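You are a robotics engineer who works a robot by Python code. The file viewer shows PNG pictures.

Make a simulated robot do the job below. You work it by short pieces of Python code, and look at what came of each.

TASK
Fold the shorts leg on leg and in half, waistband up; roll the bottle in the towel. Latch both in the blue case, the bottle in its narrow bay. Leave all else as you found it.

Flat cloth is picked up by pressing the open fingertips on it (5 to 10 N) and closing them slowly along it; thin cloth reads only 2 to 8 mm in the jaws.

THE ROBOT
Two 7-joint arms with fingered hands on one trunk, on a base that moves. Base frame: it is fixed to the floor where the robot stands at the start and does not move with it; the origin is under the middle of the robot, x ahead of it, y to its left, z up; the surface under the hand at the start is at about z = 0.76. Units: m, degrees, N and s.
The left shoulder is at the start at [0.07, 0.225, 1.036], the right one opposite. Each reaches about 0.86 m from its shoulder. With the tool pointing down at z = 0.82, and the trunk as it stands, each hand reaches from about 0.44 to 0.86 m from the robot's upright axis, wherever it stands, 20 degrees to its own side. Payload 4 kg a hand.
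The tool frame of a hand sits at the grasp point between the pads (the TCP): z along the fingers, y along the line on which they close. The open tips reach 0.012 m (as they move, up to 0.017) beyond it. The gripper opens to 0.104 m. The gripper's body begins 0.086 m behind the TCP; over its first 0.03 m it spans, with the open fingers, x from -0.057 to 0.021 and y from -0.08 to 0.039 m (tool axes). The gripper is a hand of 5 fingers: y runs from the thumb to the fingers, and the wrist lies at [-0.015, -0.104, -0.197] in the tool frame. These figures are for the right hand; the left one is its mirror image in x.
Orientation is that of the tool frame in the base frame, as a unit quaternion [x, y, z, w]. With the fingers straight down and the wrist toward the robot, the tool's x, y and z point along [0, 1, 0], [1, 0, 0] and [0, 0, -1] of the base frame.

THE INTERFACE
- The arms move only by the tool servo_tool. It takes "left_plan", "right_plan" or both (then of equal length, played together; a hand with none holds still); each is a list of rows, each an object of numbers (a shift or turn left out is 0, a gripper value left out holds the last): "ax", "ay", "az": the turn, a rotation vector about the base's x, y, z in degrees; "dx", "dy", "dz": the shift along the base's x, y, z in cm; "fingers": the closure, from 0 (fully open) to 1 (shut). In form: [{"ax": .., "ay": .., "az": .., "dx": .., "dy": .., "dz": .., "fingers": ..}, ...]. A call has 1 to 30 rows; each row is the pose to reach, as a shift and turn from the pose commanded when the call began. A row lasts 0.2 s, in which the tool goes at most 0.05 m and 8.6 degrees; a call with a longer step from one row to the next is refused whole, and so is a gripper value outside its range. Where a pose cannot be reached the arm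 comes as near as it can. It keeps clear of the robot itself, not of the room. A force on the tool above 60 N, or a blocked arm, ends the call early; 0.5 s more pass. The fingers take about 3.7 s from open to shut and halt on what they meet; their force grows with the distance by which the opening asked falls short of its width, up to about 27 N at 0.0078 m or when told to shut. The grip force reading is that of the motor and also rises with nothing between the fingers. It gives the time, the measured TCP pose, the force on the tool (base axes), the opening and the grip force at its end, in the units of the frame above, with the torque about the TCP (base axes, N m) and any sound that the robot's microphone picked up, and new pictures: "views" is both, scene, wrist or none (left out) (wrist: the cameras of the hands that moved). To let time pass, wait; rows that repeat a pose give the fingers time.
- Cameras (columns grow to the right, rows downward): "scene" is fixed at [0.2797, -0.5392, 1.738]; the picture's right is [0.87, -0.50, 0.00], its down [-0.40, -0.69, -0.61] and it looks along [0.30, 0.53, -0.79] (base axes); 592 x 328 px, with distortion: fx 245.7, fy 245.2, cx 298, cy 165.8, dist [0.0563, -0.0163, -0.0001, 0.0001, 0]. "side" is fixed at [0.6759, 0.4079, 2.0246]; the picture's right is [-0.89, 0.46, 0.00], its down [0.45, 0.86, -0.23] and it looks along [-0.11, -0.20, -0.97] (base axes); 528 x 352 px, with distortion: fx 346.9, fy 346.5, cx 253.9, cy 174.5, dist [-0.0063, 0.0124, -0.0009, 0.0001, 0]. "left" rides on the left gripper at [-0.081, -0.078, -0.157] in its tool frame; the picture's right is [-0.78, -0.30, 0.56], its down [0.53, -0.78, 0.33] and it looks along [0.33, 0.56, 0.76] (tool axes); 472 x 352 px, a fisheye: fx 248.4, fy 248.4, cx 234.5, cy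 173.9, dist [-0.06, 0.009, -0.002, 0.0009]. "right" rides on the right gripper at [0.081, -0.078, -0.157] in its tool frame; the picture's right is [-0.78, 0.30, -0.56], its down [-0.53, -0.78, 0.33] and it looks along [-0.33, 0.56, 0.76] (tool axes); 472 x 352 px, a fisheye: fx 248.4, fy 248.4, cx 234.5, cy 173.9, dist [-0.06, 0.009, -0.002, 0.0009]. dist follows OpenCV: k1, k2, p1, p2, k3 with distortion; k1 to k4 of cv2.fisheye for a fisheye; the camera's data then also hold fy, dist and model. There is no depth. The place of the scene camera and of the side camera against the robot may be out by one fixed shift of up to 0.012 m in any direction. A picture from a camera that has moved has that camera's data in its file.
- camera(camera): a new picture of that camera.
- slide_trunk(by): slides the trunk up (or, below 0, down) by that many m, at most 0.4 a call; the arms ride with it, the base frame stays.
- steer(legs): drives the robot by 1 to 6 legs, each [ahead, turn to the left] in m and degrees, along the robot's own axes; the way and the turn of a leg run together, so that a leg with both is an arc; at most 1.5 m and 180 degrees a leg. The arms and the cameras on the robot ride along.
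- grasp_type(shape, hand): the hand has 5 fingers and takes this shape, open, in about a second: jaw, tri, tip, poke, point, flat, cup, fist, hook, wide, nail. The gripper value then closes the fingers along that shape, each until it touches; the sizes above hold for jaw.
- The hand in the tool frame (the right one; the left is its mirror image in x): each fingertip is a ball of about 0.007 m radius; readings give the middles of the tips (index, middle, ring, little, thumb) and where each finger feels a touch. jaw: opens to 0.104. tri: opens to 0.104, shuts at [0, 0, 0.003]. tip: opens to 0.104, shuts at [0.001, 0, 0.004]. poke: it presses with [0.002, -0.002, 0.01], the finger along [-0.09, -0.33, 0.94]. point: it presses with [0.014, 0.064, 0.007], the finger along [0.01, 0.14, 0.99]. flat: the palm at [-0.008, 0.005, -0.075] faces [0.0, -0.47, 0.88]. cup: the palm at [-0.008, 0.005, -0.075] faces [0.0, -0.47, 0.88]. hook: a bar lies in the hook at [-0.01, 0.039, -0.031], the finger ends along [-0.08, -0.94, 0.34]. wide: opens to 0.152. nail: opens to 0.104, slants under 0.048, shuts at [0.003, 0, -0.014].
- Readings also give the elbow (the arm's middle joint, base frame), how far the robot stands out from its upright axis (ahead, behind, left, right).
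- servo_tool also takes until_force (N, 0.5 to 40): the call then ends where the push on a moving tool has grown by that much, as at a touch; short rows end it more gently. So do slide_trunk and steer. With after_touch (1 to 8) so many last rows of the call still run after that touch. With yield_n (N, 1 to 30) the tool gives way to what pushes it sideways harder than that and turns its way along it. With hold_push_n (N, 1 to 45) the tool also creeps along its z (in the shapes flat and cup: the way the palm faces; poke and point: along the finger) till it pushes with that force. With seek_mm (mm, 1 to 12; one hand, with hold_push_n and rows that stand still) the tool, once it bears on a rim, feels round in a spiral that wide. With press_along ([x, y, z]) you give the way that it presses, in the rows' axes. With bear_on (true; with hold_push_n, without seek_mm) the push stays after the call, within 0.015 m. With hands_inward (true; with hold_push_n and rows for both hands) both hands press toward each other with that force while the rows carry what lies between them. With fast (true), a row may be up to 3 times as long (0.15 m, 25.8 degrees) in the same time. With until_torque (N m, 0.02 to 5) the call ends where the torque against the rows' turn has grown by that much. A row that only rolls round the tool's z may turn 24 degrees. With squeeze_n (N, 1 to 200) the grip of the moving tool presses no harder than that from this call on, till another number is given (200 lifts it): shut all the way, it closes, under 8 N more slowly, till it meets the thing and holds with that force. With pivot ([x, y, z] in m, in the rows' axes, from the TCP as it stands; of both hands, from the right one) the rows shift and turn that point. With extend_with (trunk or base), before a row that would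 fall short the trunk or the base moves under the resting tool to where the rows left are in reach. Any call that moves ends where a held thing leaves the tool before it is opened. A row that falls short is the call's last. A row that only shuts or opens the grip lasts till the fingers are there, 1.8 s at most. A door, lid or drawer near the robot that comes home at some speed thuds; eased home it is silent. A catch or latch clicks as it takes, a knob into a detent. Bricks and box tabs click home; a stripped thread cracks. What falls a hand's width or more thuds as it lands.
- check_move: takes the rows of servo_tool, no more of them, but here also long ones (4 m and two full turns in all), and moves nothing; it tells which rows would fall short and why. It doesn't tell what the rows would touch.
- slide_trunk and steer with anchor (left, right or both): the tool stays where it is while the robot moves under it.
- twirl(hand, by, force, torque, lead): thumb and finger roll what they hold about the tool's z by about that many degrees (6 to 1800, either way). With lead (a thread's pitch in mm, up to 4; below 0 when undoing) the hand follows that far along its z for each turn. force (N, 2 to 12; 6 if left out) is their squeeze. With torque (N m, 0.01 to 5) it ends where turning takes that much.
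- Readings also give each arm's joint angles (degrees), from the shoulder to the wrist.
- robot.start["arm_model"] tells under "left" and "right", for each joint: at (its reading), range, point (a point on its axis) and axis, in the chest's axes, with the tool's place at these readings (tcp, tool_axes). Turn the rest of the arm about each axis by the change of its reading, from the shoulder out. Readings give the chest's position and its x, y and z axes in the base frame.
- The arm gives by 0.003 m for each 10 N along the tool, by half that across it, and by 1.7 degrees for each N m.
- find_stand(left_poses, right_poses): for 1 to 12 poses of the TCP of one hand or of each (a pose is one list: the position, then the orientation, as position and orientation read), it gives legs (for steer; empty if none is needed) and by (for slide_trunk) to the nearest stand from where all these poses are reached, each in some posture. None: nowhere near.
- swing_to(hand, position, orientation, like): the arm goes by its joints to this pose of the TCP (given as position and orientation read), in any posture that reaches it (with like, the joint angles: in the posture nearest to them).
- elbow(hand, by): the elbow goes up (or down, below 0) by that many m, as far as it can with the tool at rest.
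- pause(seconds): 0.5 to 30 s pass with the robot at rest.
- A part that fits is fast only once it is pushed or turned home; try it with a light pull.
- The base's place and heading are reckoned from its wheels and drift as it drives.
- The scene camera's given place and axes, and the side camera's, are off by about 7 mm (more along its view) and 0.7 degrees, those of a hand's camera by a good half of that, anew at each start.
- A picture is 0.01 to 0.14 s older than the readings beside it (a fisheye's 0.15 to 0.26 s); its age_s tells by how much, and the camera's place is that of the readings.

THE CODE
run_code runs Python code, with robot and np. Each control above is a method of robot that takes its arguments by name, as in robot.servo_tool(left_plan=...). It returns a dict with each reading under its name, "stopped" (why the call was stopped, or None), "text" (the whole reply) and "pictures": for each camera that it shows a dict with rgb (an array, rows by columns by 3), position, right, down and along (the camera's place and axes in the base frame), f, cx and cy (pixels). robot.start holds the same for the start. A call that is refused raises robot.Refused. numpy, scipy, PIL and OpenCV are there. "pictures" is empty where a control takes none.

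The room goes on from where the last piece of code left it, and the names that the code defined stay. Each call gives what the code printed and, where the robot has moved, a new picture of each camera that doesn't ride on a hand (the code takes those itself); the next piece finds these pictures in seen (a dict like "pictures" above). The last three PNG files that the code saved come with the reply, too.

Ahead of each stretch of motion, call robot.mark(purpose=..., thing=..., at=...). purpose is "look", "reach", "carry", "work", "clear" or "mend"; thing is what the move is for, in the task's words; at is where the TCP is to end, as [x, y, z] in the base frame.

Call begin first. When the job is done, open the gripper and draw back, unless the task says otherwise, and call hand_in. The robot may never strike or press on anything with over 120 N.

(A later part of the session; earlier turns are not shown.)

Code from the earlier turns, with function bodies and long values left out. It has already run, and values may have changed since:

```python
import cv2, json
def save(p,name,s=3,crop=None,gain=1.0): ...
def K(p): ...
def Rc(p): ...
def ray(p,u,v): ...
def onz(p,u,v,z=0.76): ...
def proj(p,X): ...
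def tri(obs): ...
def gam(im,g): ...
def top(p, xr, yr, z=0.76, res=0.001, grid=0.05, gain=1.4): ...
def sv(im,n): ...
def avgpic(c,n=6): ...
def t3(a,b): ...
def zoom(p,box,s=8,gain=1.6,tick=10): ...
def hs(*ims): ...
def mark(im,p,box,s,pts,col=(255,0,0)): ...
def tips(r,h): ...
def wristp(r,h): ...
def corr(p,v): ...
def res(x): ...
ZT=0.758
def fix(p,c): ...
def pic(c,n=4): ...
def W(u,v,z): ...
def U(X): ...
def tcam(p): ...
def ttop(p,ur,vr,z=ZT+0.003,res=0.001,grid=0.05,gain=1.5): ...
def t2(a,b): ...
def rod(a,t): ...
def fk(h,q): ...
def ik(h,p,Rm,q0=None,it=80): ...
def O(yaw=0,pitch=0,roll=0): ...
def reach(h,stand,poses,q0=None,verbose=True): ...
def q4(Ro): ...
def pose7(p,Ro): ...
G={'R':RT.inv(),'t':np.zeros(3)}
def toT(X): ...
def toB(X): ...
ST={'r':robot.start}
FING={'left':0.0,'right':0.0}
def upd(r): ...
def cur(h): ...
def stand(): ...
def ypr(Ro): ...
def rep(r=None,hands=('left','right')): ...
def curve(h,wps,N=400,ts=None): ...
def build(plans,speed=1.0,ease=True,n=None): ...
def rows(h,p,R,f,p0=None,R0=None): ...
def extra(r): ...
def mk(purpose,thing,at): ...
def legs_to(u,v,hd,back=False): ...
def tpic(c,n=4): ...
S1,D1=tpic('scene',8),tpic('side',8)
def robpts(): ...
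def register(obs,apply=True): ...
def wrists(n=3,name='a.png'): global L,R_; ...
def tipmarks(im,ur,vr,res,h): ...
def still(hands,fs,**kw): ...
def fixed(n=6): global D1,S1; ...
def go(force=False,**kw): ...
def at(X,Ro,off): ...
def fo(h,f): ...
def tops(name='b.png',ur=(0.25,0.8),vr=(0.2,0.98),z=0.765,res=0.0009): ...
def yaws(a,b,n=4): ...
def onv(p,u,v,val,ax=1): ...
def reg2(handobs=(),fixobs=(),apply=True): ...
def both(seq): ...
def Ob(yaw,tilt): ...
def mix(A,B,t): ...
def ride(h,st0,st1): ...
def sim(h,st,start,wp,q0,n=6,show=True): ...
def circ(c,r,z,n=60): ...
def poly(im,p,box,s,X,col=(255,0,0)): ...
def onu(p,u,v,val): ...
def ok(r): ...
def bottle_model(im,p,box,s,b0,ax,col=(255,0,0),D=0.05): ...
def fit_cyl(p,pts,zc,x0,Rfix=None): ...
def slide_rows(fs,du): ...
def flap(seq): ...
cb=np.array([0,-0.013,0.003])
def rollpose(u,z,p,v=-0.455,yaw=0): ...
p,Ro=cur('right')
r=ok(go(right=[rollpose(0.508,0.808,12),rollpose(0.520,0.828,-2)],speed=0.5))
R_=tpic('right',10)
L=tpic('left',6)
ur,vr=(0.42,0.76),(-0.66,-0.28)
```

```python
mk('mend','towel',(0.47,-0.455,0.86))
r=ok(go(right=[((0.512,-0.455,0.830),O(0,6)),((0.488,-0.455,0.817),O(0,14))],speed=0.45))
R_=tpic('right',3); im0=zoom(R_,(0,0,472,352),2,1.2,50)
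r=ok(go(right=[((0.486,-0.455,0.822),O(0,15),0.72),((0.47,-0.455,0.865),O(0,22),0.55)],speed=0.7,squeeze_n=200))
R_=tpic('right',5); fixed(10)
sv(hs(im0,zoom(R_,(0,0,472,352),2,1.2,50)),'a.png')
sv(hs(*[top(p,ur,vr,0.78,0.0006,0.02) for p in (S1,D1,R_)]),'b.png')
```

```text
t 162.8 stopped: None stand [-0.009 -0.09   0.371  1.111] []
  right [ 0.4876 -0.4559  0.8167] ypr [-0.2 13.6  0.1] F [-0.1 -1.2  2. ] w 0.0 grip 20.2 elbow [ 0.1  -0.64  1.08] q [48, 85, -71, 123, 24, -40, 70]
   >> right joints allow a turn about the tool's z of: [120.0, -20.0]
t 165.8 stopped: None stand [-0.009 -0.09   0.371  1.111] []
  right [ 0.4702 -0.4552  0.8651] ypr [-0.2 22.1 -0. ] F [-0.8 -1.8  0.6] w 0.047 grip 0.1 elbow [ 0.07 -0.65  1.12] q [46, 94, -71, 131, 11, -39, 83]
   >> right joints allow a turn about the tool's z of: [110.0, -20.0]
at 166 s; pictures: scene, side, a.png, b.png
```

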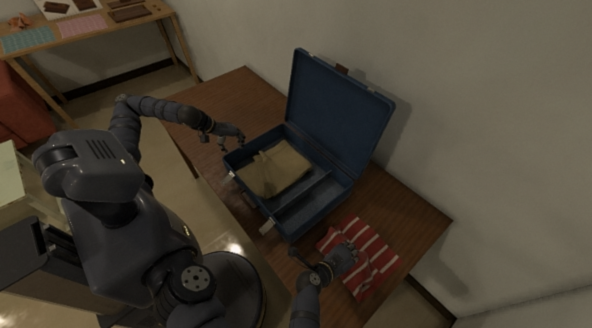

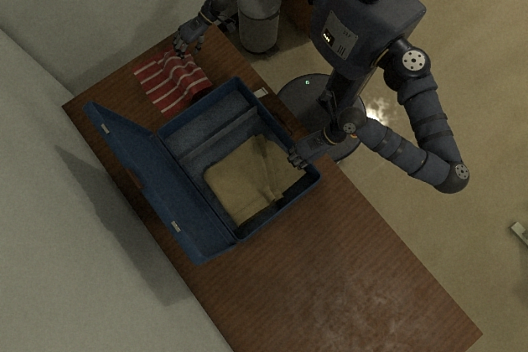

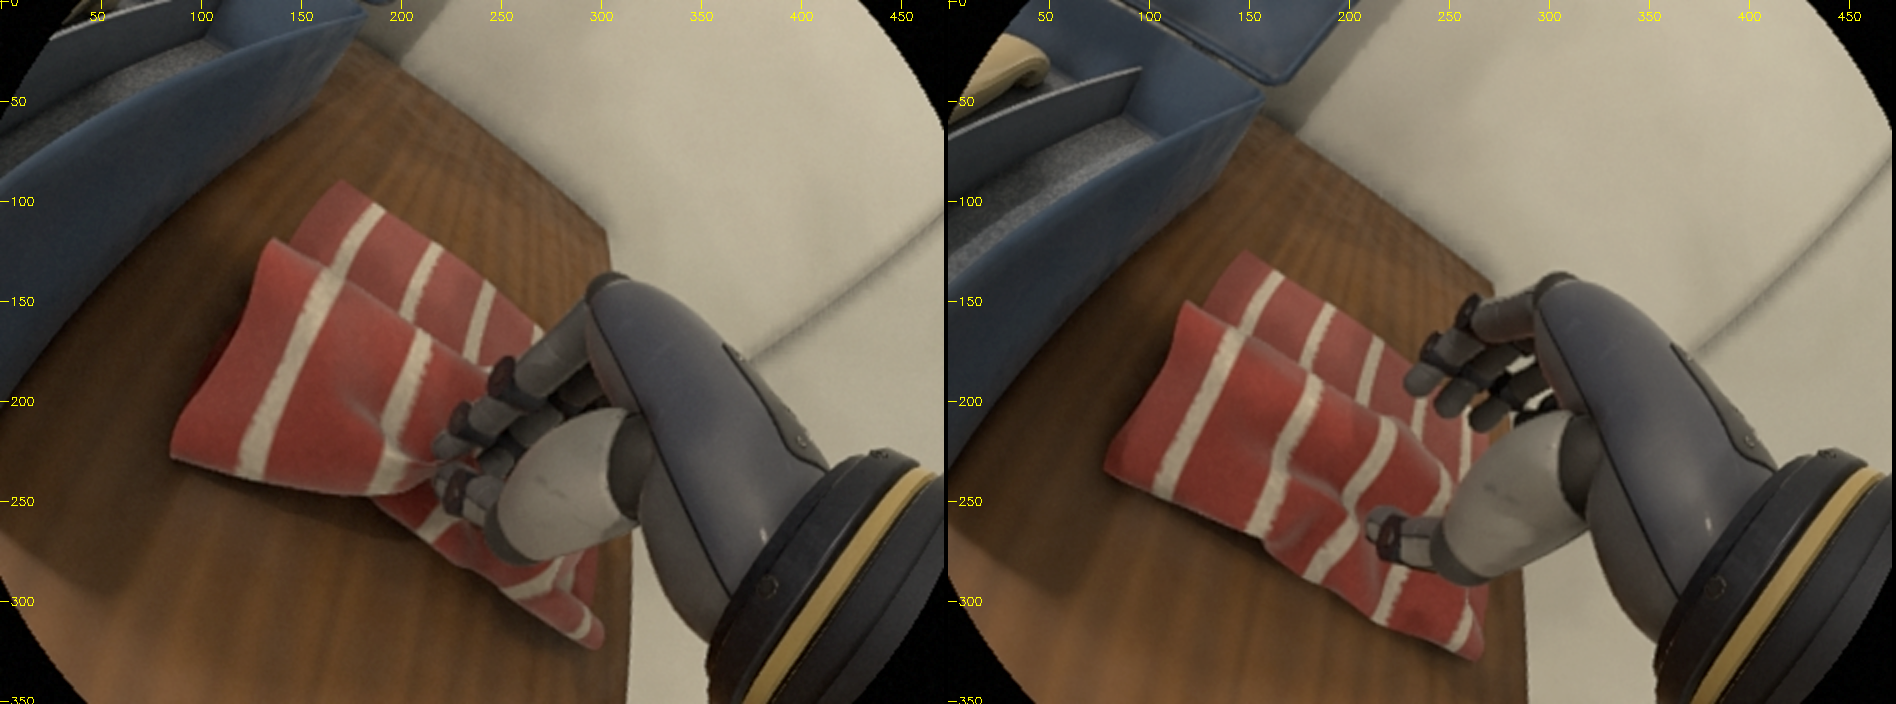

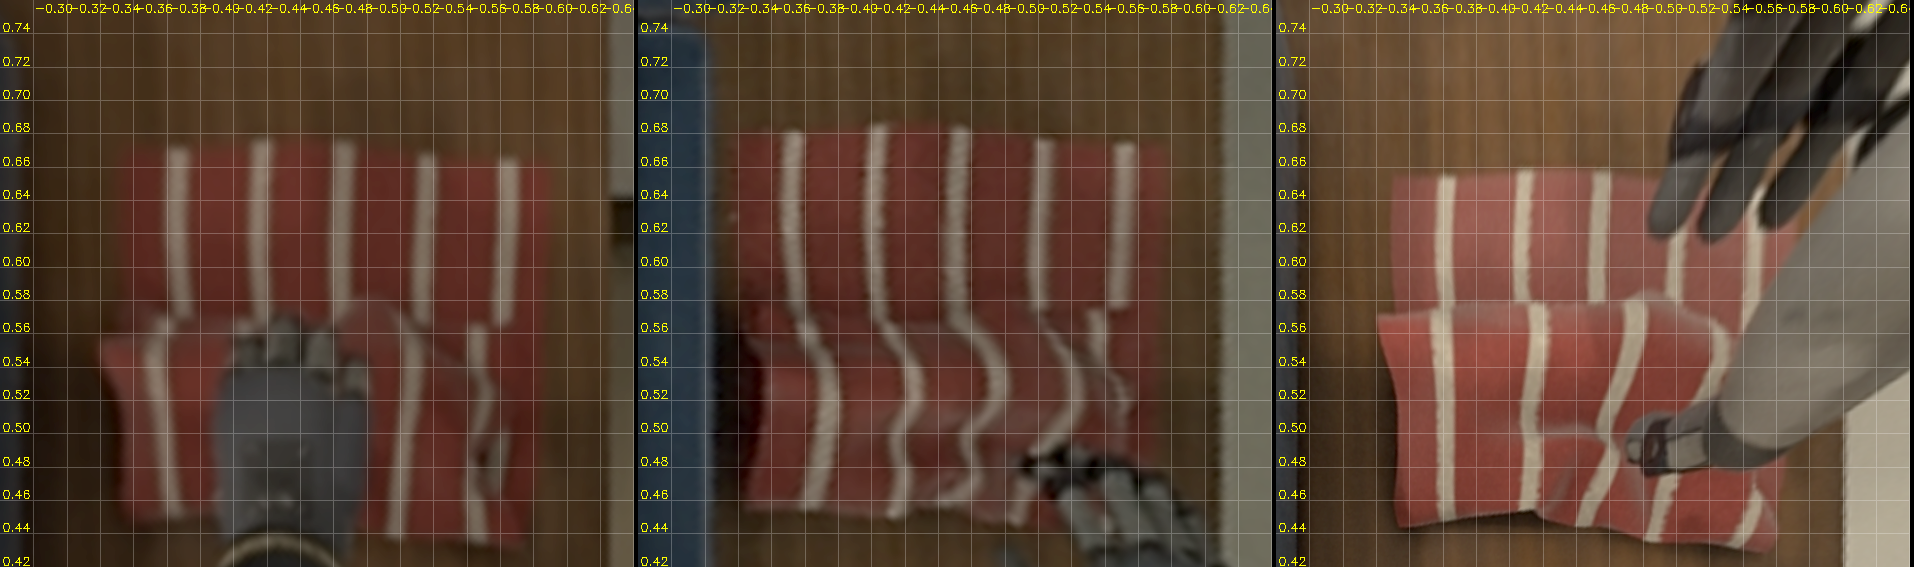

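```python
mk('reach','bottle in the towel',(0.44,-0.44,0.75))
r=ok(upd(robot.grasp_type(shape='flat',hand='right'))); FING['right']=0.0; rep(r,['right']); extra(r)
ft=np.array(r['right_fingertips']); print(ft)
n_=np.array([0,-0.47,0.88]); n_/=np.linalg.norm(n_); a_=np.array([0,n_[2],-n_[1]]); pc=np.array([-0.008,0.005,-0.075])
print('along',((ft-pc)@a_).round(4),'below palm plane',((ft-pc)@n_).round(4))
R_=tpic('right',5); fixed(10)
sv(hs(zoom(R_,(0,0,472,352),2,1.2,50),zoom(D1,(130,0,230,125),7,1.6)),'a.png')
```

```text
t 166.7 stopped: None stand [-0.009 -0.09   0.371  1.111] []
  right [ 0.4704 -0.4549  0.8649] ypr [-0.2 22.1 -0. ] F [-0.6 -1.8  0.6] w 0.096 grip 0.1 elbow [ 0.07 -0.65  1.12] q [46, 94, -70, 131, 11, -39, 83]
[[ 0.0113  0.093  -0.0206]
 [-0.0111  0.1029 -0.0169]
 [-0.0316  0.0915 -0.0175]
 [-0.0529  0.069  -0.0298]
 [ 0.0469  0.052  -0.0451]]
along [0.1033 0.1137 0.1034 0.0777 0.0555] below palm plane [0.0065 0.0051 0.01   0.0097 0.0042]
at 167 s; pictures: scene, side, a.png
```

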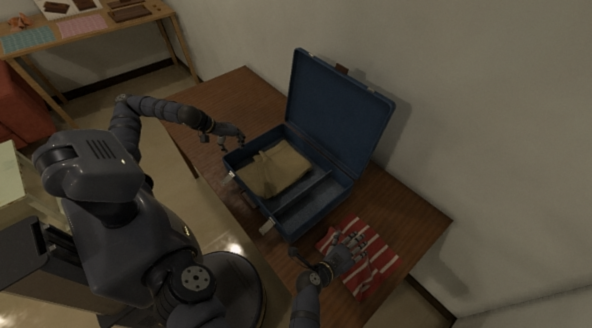

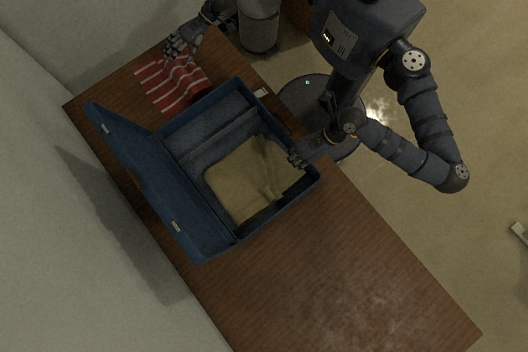

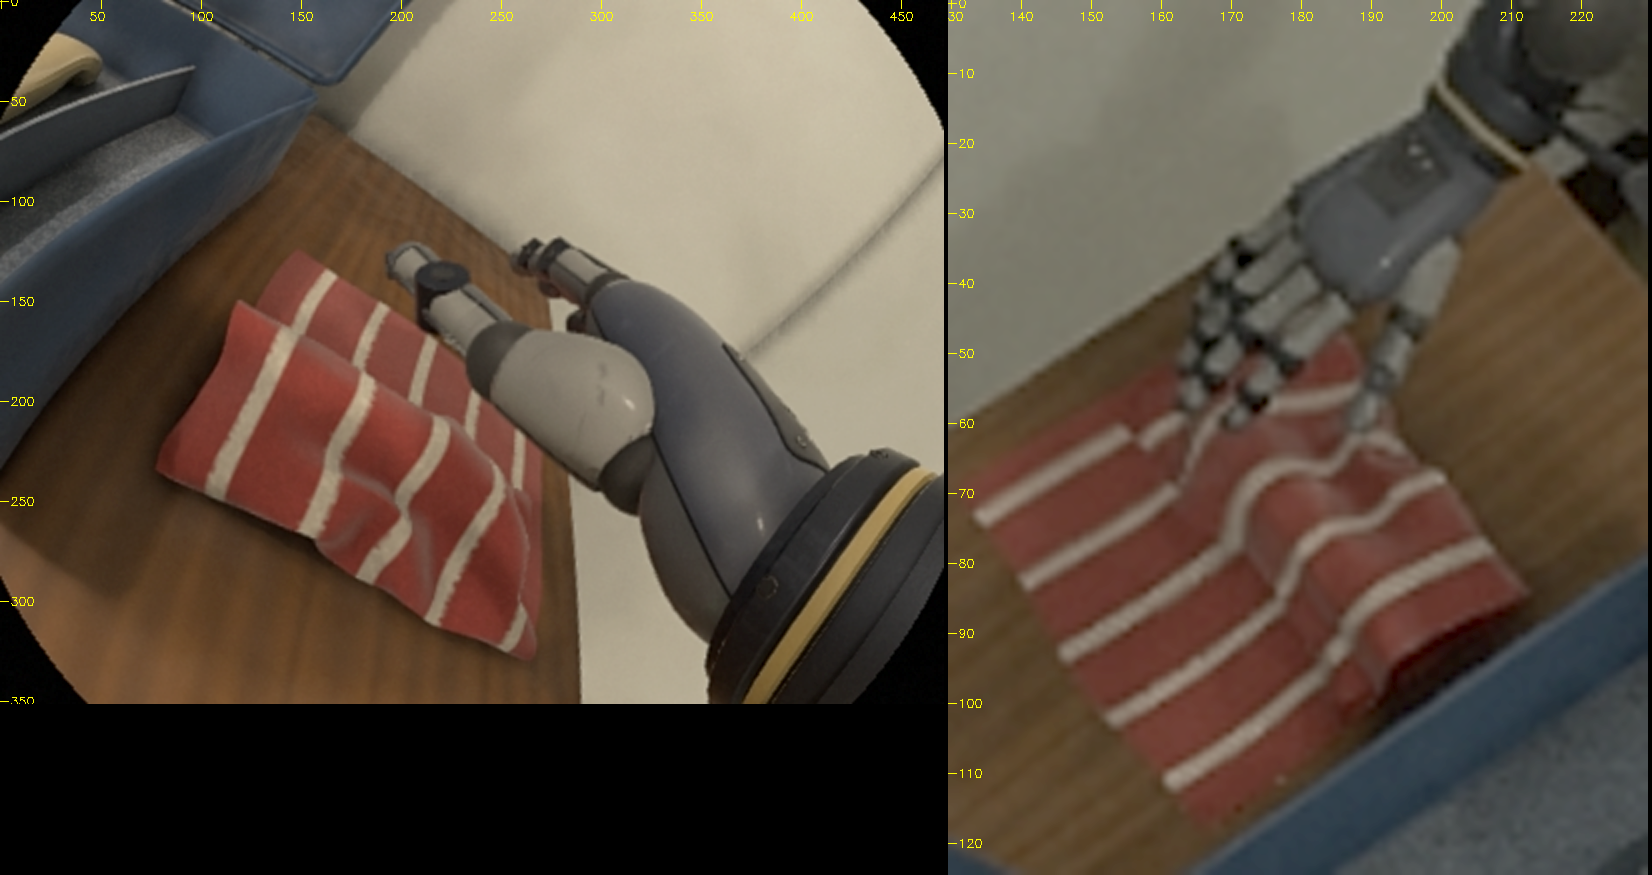

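```python
def whiteness(p):
    im=p['rgb'].astype(np.float32); return im[...,1]/(im[...,0]+1e-3)
def profile(pA,pB,vs,ur=(0.42,0.72),zr=(0.75,0.84),res=0.0005):
    "side view (u,z) in the plane v: where both cameras see a white stripe"
    us=np.arange(ur[0],ur[1],res); zs=np.arange(zr[1],zr[0],-res); Uu,Zz=np.meshgrid(us,zs); best=np.zeros_like(Uu,dtype=np.float32)
    for v in vs:
        X=np.stack([Uu,np.full_like(Uu,v),Zz],-1); w=[]
        for p in (pA,pB):
            uv=proj(p,X).astype(np.float32); w.append(np.clip((cv2.remap(whiteness(p),uv[...,0],uv[...,1],cv2.INTER_LINEAR)-0.62)/0.3,0,1))
        best=np.maximum(best,w[0]*w[1])
    im=np.repeat((best*255).astype(np.uint8)[...,None],3,2).copy()
    for u in np.arange(ur[0],ur[1],0.02):
        c=int((u-ur[0])/res); cv2.line(im,(c,0),(c,im.shape[0]),(0,90,0),1); cv2.putText(im,'%.2f'%u,(c+1,12),0,0.35,(255,255,0),1)
    for z in np.arange(0.76,zr[1],0.02):
        c=int((zr[1]-z)/res); cv2.line(im,(0,c),(im.shape[1],c),(0,90,0),1); cv2.putText(im,'%.2f'%z,(1,c),0,0.35,(255,255,0),1)
    return im
ims=[profile(R_,D1,np.arange(v-0.012,v+0.012,0.002)) for v in (-0.375,-0.425,-0.475,-0.52)]
sv(cv2.resize(np.vstack(ims),None,fx=1.6,fy=1.6),'a.png')
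fit_cyl(R_,[(160,175),(185,189),(205,197),(222,206)],lambda r:ZT+r,[0.527,0,0.027,-0.45],Rfix=0.027);
```

```text
u 0.5345 at v -0.450, yaw 8.8, R 0.0270 [ 0.4 -1.   0.8 -0.1]
at 167 s; pictures: a.png
```

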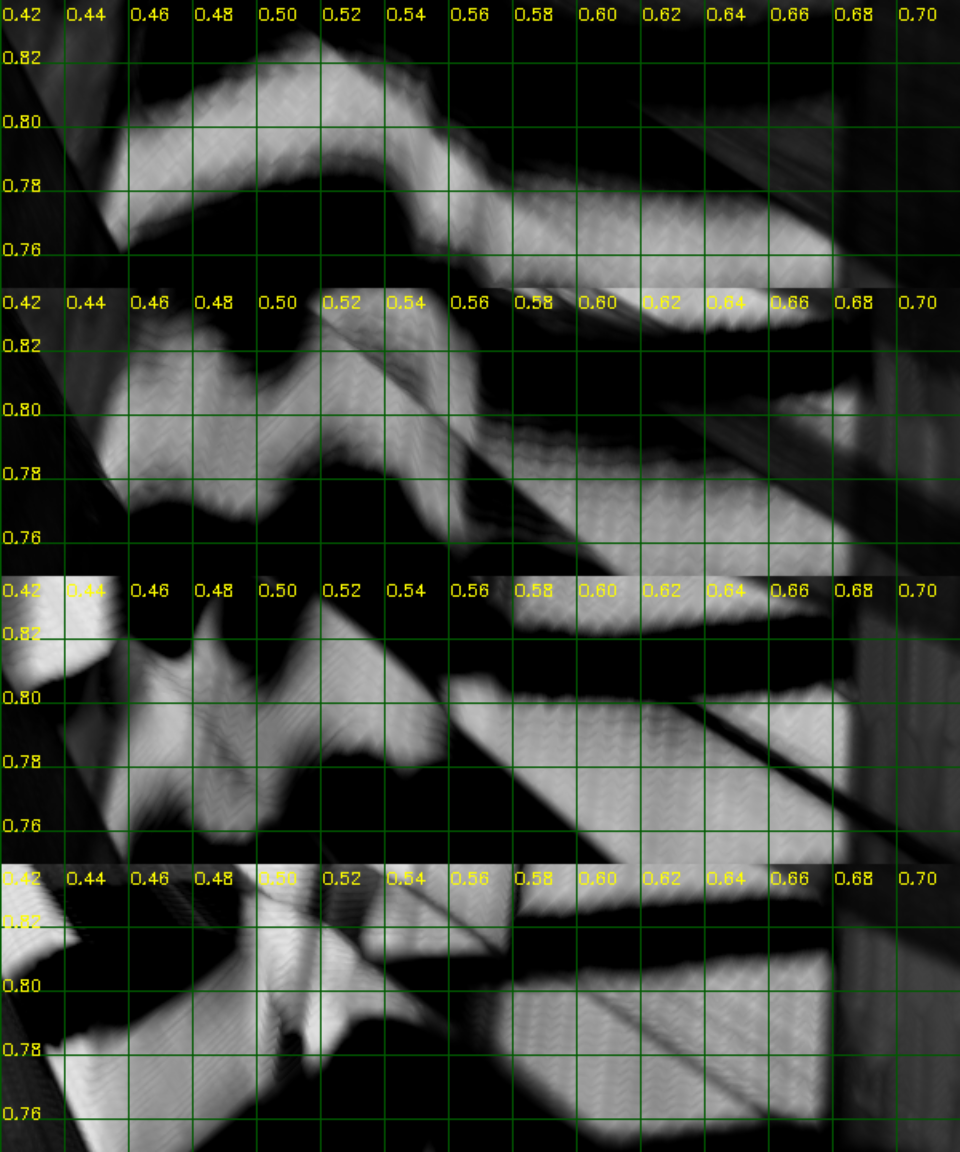

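```python
oF=O(0,30)
def hp(al,below=0.0,x=-0.011): return np.array([x,pc[1],pc[2]])+al*a_+below*n_
P1=at((0.528,-0.45,0.819),oF,hp(0.097,0.014)); print(np.round(P1,3))
mk('reach','bottle in the towel',P1)
r=ok(go(right=[(tuple(np.array(P1)+[0,0,0.035]),oF,0),(P1,oF,0)],speed=0.6))
r=still(['right'],[0]*5,hold_push_n=5)
p,Ro=cur('right'); print('contact',(p+Ro.apply(hp(0.097,0.014))).round(4))
def stroke(du,dz=0.0,dv=0.0,n=10,push=6,**kw):
    rws=[]
    for t in np.linspace(0,1,n+1)[1:]:
        x=G['R'].inv().apply([du*t,dv*t,dz*t])*100; rws.append(dict(dx=float(x[0]),dy=float(x[1]),dz=float(x[2])))
    r=upd(robot.servo_tool(right_plan=rws,hold_push_n=push,**kw)); rep(r,['right']); extra(r); return r
mk('work','bottle in the towel',p+[0.28,0,0])
r=stroke(0.07,-0.005,n=10)
R_=tpic('right',4); fixed(10)
sv(hs(zoom(R_,(0,0,472,352),2,1.2,50),zoom(D1,(125,10,225,125),8,1.6)),'a.png'); sv(zoom(S1,(310,205,415,305),9,1.6),'b.png')
```

```text
[ 0.464 -0.439  0.762]
t 168.1 stopped: None stand [-0.009 -0.09   0.371  1.111] []
  right [ 0.4641 -0.4389  0.762 ] ypr [ 0.4 30.1 -0.2] F [-1.5 -2.7  0.8] w 0.0 grip 0.0 elbow [ 0.1  -0.64  1.06] q [34, 82, -81, 122, -35, -45, 115]
   >> right joints allow a turn about the tool's z of: [120.0, -40.0]
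t 169.6 stopped: None stand [-0.009 -0.09   0.371  1.111] []
  right [ 0.464  -0.439   0.7559] ypr [ 0.4 30.1 -0.2] F [-0.6 -1.2  2.1] w 0.0 grip 0.1 elbow [ 0.1  -0.64  1.06] q [34, 82, -82, 122, -36, -45, 116]
   >> right joints allow a turn about the tool's z of: [130.0, -40.0]
contact [ 0.5282 -0.4494  0.8127]
t 172.1 stopped: None stand [-0.009 -0.09   0.371  1.111] []
  right [ 0.5342 -0.4384  0.7471] ypr [ 0.4 30.3  0.1] F [-1.2 -2.1  5.2] w 0.0 grip 0.0 elbow [ 0.14 -0.62  1.02] q [39, 73, -78, 110, -28, -39, 109]
   >> right joints allow a turn about the tool's z of: [140.0, -290.0]
at 172 s; pictures: scene, side, a.png, b.png
```

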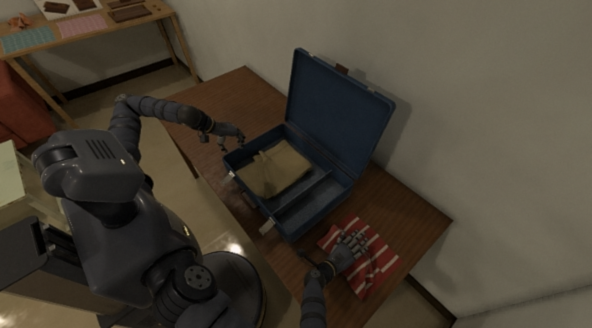

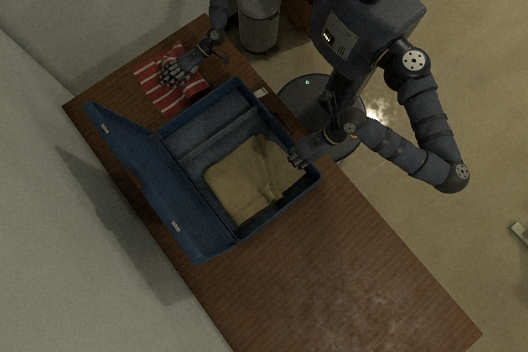

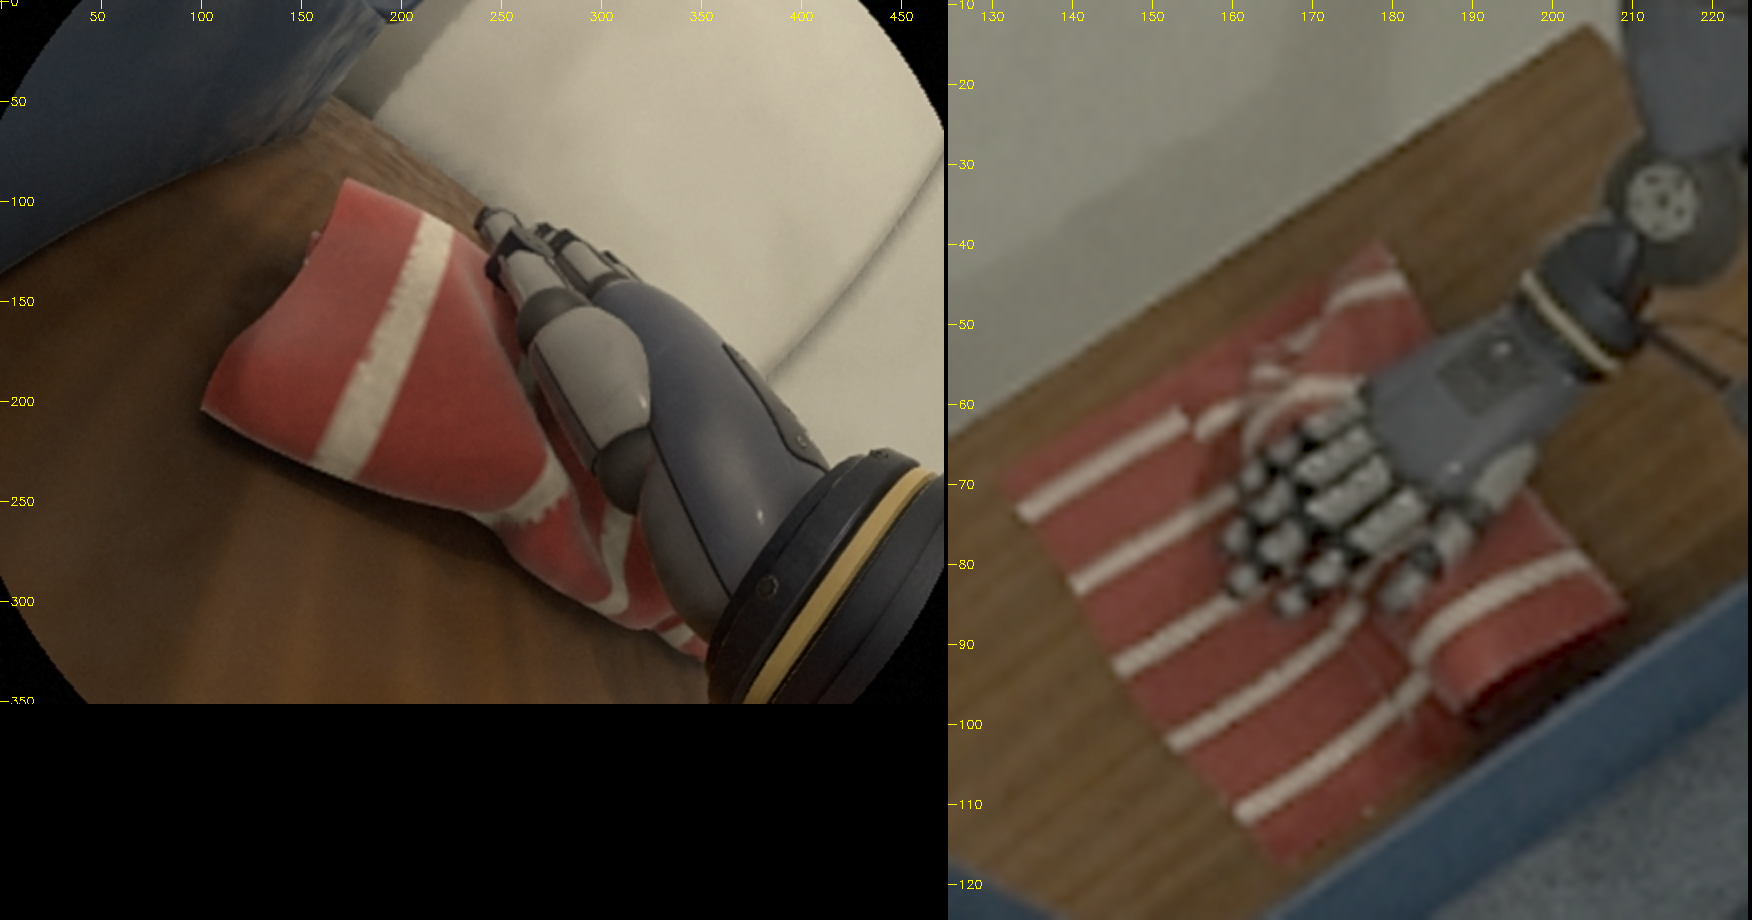

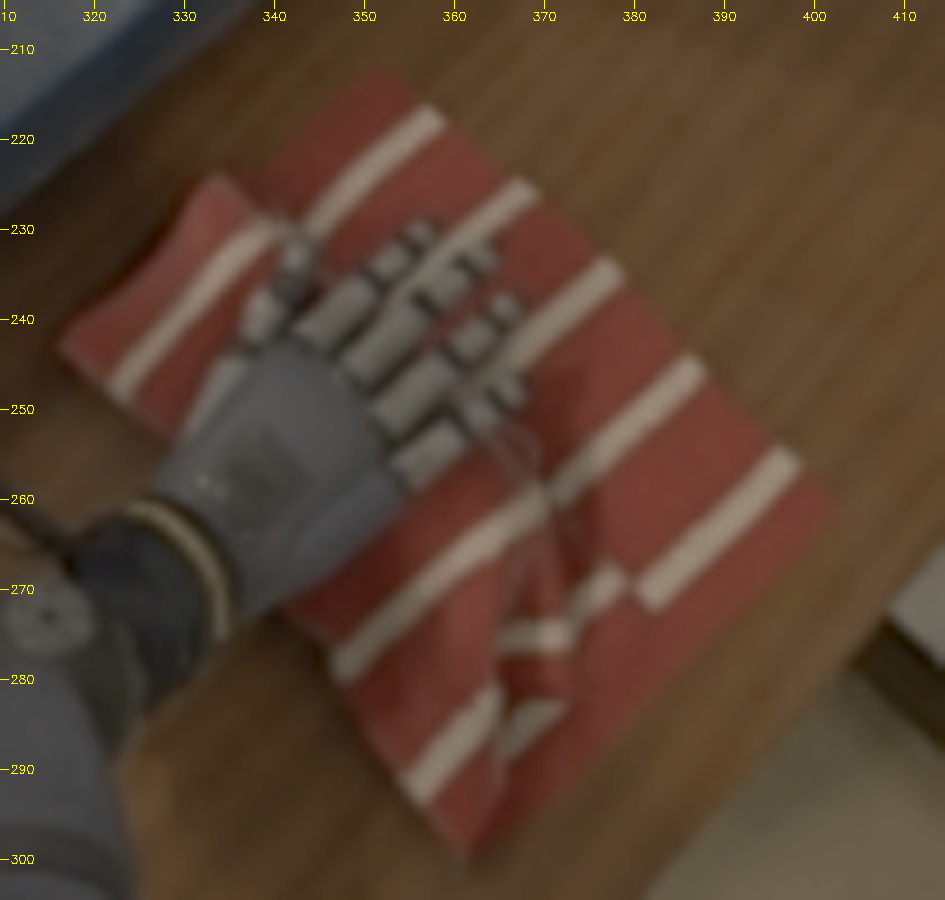

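```python
ft2=np.array(ST['r']['right_fingertips']); print(((ft2-pc)@a_).round(4),((ft2-pc)@n_).round(4)); print([toT(x).round(3).tolist() for x in tips(ST['r'],'right')])
print(ST['r']['right_wrist_torque'],G['R'].apply(ST['r']['right_wrist_torque']).round(2))
fixed(16); R_=tpic('right',8)
sv(hs(*[top(p,(0.40,0.72),(-0.64,-0.30),0.80,0.0005,0.02) for p in (S1,D1)]),'a.png'); sv(zoom(R_,(180,80,360,330),5,1.4),'b.png')
```

```text
[0.1047 0.1151 0.1054 0.0802 0.0588] [ 0.0018  0.0016  0.0014  0.0014 -0.0005]
[[0.605, -0.426, 0.817], [0.616, -0.448, 0.817], [0.606, -0.471, 0.817], [0.581, -0.494, 0.816], [0.559, -0.399, 0.817]]
[0.26, 0.2, 0.13] [0.29 0.15 0.13]
at 172 s; pictures: a.png, b.png
```

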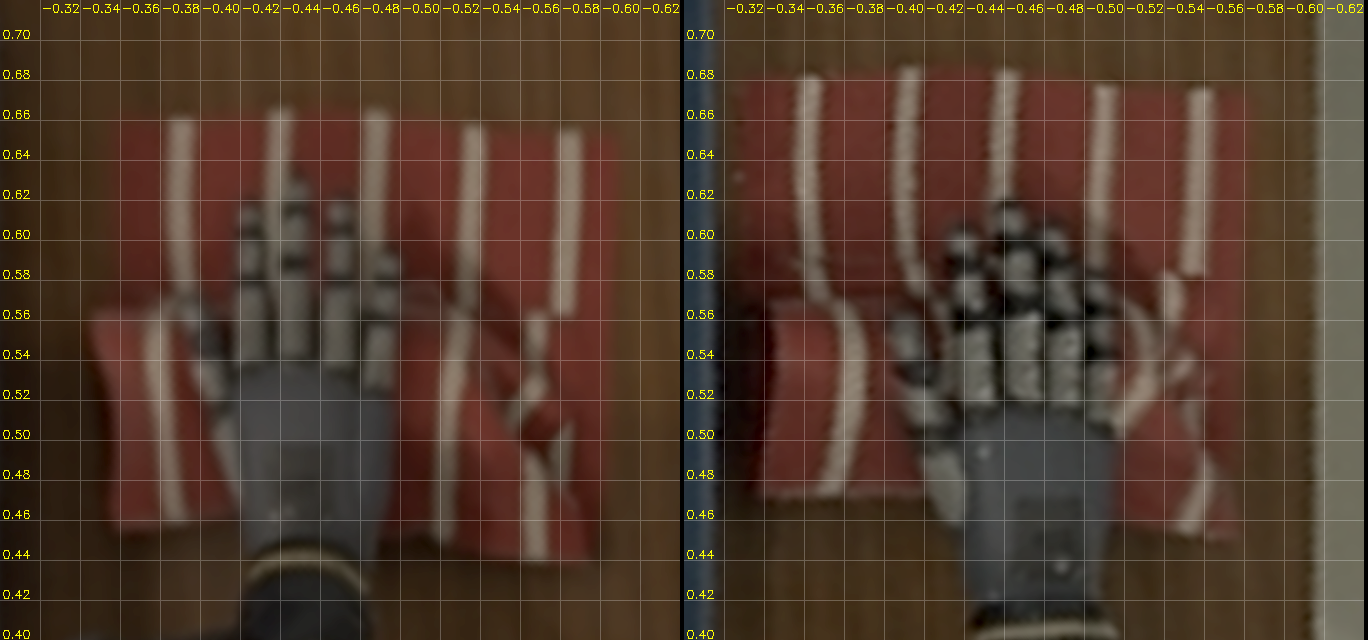

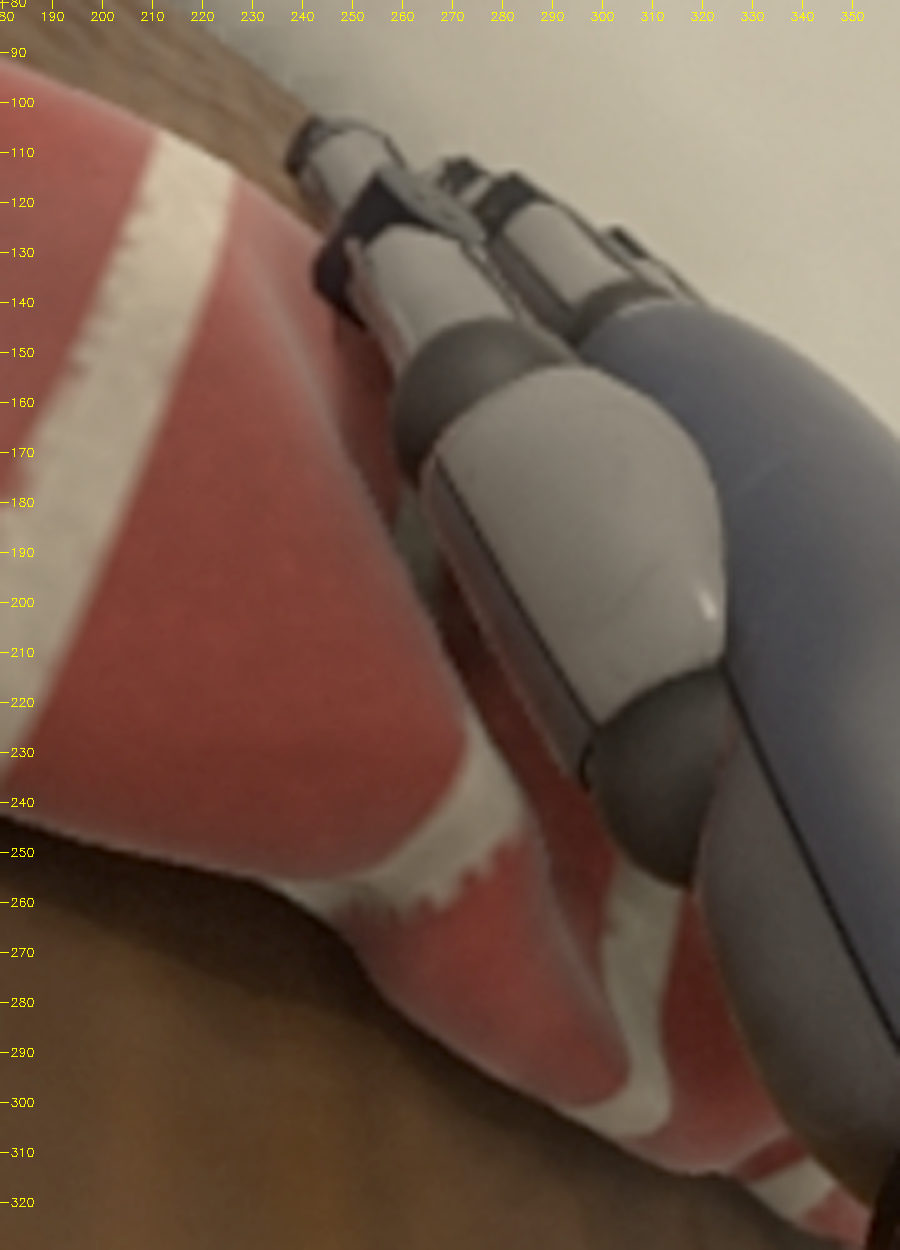

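```python
mk('work','bottle in the towel',(0.55,-0.45,0.747))
r=ok(go(right=[((0.527,-0.44,0.760),oF),((0.485,-0.449,0.760),oF),((0.476,-0.45,0.7475),oF)],speed=0.6))
r=still(['right'],[0]*4,hold_push_n=6)
r=stroke(0.075,0.0,n=10)
R_=tpic('right',4); fixed(12)
sv(hs(zoom(R_,(0,0,472,352),2,1.2,50),zoom(D1,(125,10,225,125),8,1.6)),'a.png'); sv(hs(*[top(p,(0.40,0.72),(-0.64,-0.30),0.79,0.0005,0.02) for p in (S1,D1)]),'b.png')
```

```text
t 173.4 stopped: None stand [-0.009 -0.09   0.371  1.111] []
  right [ 0.4757 -0.4504  0.7454] ypr [-0.1 30.1 -0.2] F [-1.1 -2.2  2.8] w 0.0 grip 0.0 elbow [ 0.11 -0.64  1.05] q [32, 80, -79, 118, -37, -43, 116]
   >> right joints allow a turn about the tool's z of: [130.0, -40.0]
t 174.7 stopped: None stand [-0.009 -0.09   0.371  1.111] []
  right [ 0.4768 -0.4506  0.7438] ypr [-0.2 30.5 -0.3] F [-0.8 -2.4  3.9] w 0.096 grip 0.0 elbow [ 0.11 -0.64  1.05] q [32, 80, -79, 117, -38, -43, 117]
   >> right joints allow a turn about the tool's z of: [130.0, -40.0]
t 177.2 stopped: None stand [-0.009 -0.09   0.371  1.111] []
  right [ 0.5512 -0.449   0.7453] ypr [ 0.1 30.6  0.2] F [-2.4 -1.2  9.1] w 0.0 grip 0.2 elbow [ 0.14 -0.62  1.02] q [38, 72, -75, 106, -27, -36, 108]
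   >> right joints allow a turn about the tool's z of: [150.0, -290.0]
at 177 s; pictures: scene, side, a.png, b.png
```

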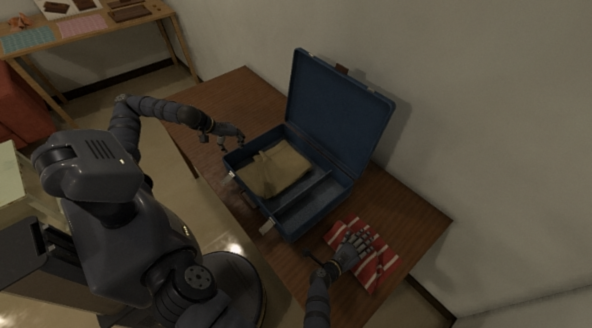

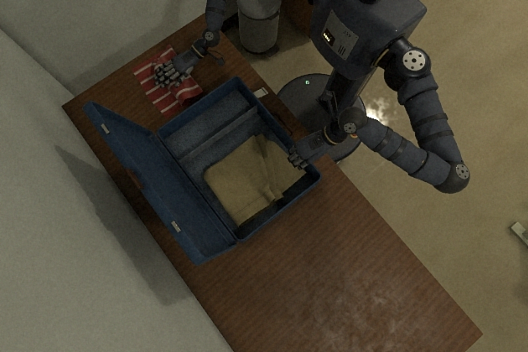

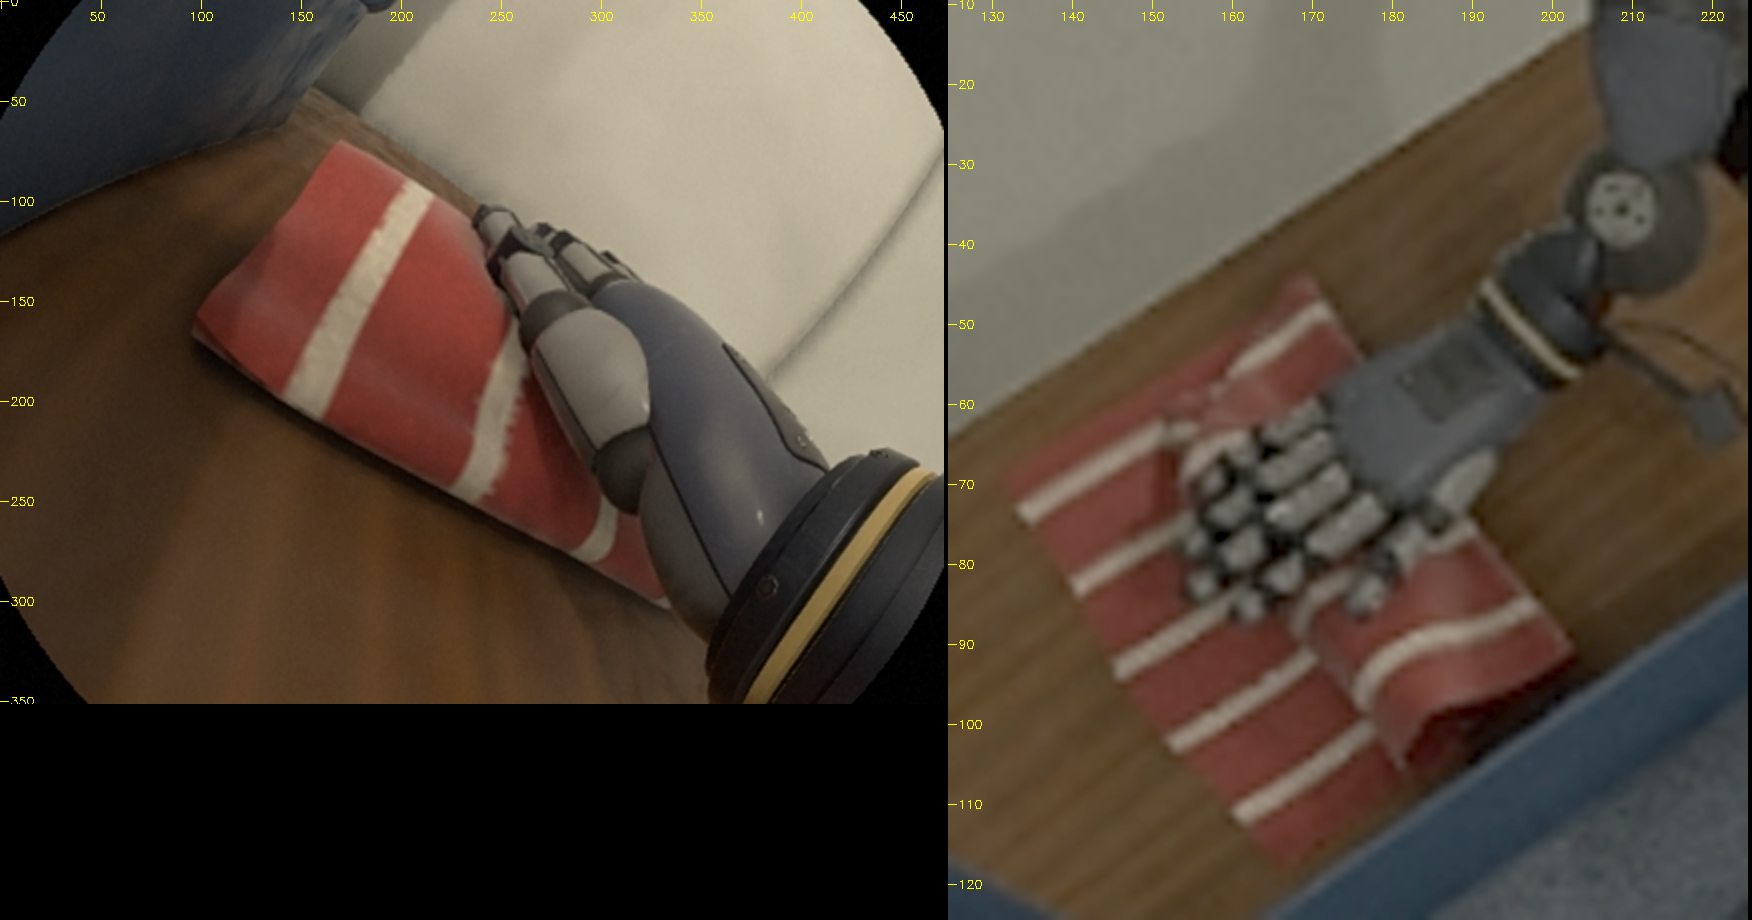

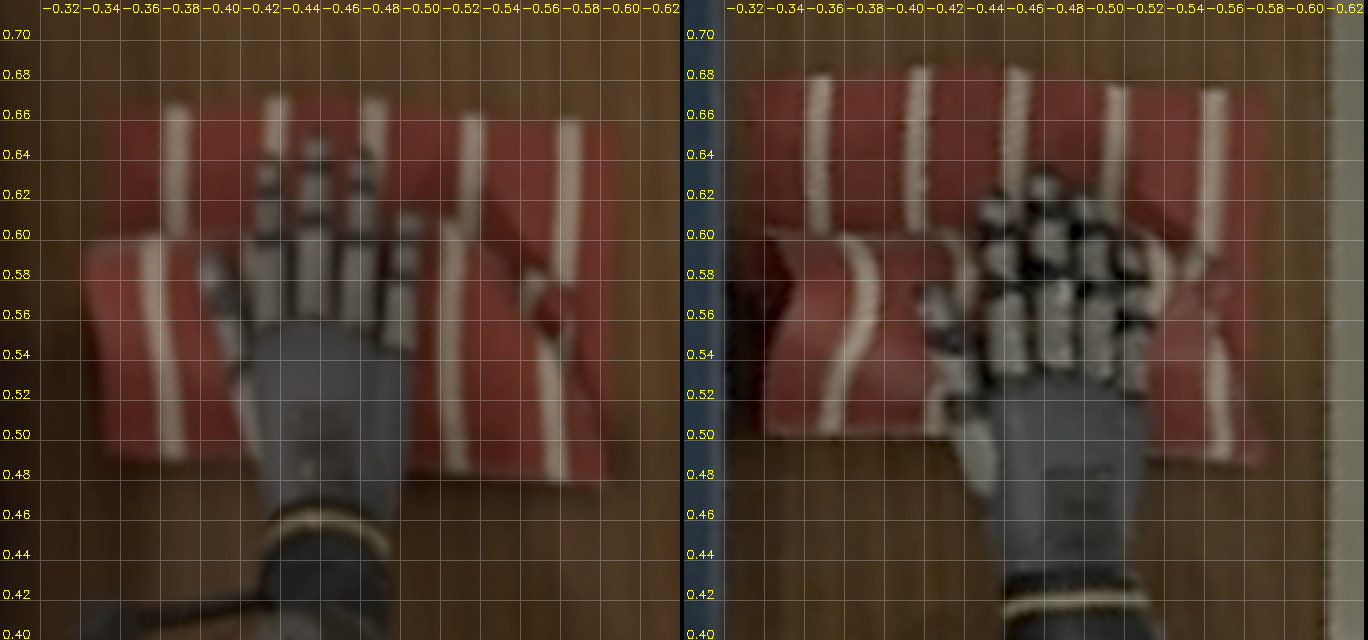

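```python
import inspect
wrists(); fixed(3)
print(stand(), cur('right'), cur('left'))
```

```text
(np.float64(-0.009418198846553642), np.float64(-0.0904158954410422), np.float64(0.37065458545789554), 1.1113) (array([ 0.55124337, -0.44902227,  0.7453    ]), Rotation.from_matrix(array([[-1.21123670e-03,  8.60646252e-01,  5.09201888e-01],
                            [ 9.99994511e-01, -5.27937250e-04,  3.27099586e-03],
                            [ 3.08399697e-03,  5.09203054e-01, -8.60640888e-01]]))) (array([0.41876234, 0.12096435, 0.9756    ]), Rotation.from_matrix(array([[ 2.56039700e-01,  9.66666148e-01,  4.79250859e-04],
                            [ 9.66657252e-01, -2.56035140e-01, -4.44575530e-03],
                            [-4.17485609e-03,  1.60156117e-03, -9.99990003e-01]])))
at 177 s; pictures: a.png
```

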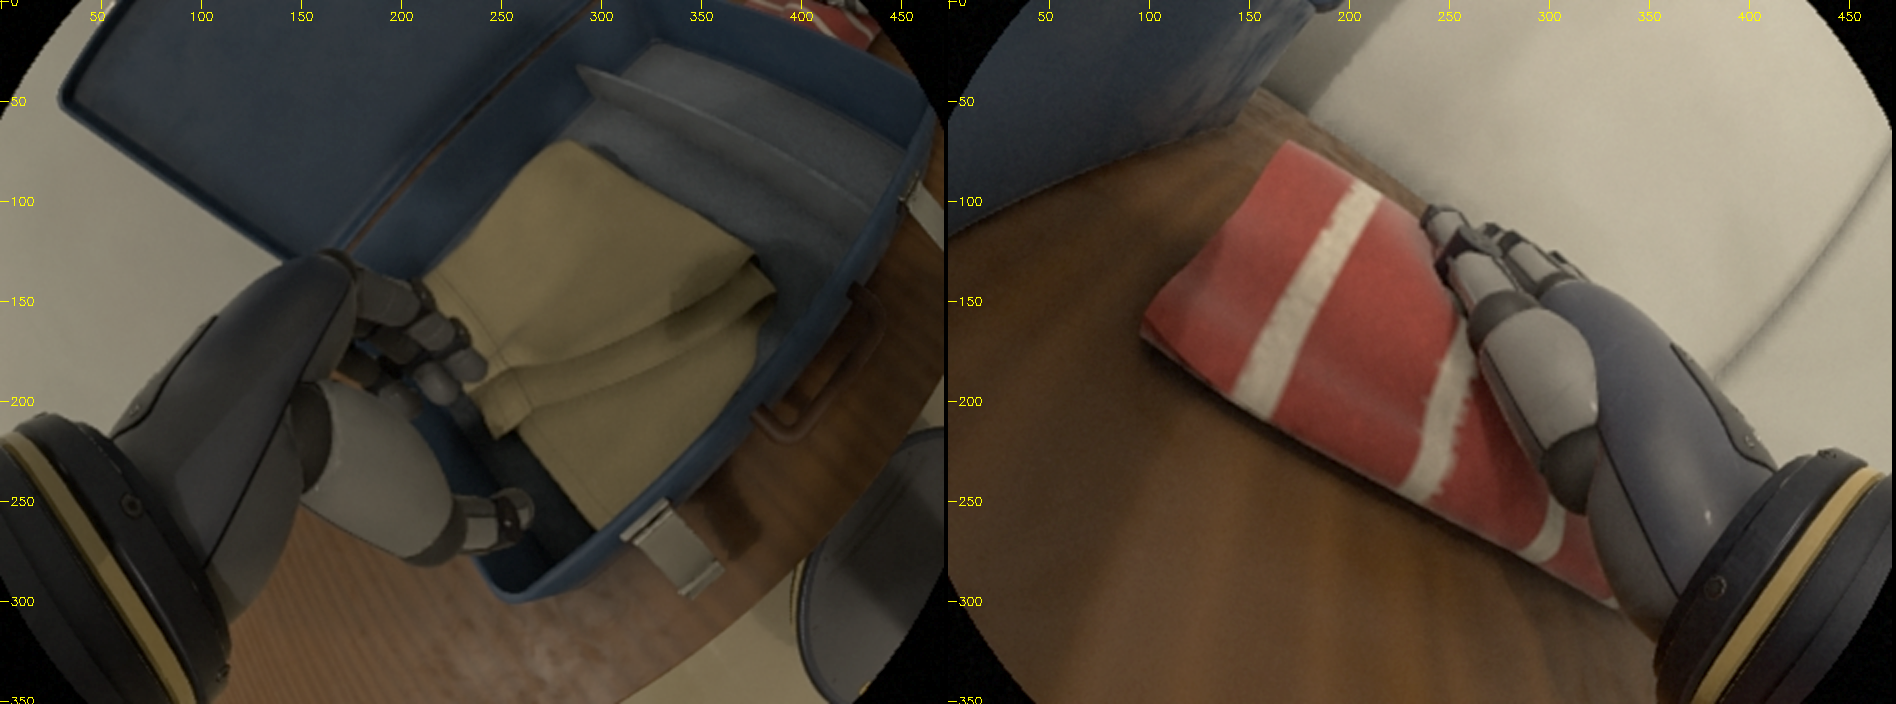

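```python
print(proj(S1,np.array([0.575,-0.475,0.79])),proj(D1,np.array([0.575,-0.475,0.79])))
c=proj(S1,np.array([0.575,-0.475,0.79])).astype(int); d=proj(D1,np.array([0.575,-0.475,0.79])).astype(int)
sv(hs(zoom(S1,(c[0]-60,c[1]-55,c[0]+60,c[1]+55),8,1.5),zoom(D1,(max(d[0]-60,0),max(d[1]-55,0),d[0]+55,d[1]+55),8,1.5)),'a.png')
sv(hs(zoom(S1,(0,0,592,328),1.7,1.3,50),zoom(D1,(0,0,528,352),1.7,1.3,50)),'b.png')
print(pc,a_,n_)
print(S1['position'],D1['position'])
```

```text
[359.64768931 247.11863427] [167.78446298  76.16771934]
[-0.008  0.005 -0.075] [0.         0.88207532 0.47110841] [ 0.         -0.47110841  0.88207532]
[ 0.17842192 -0.57604486  1.734242  ] [0.7370077  0.27676377 2.02665919]
at 177 s; pictures: a.png, b.png
```

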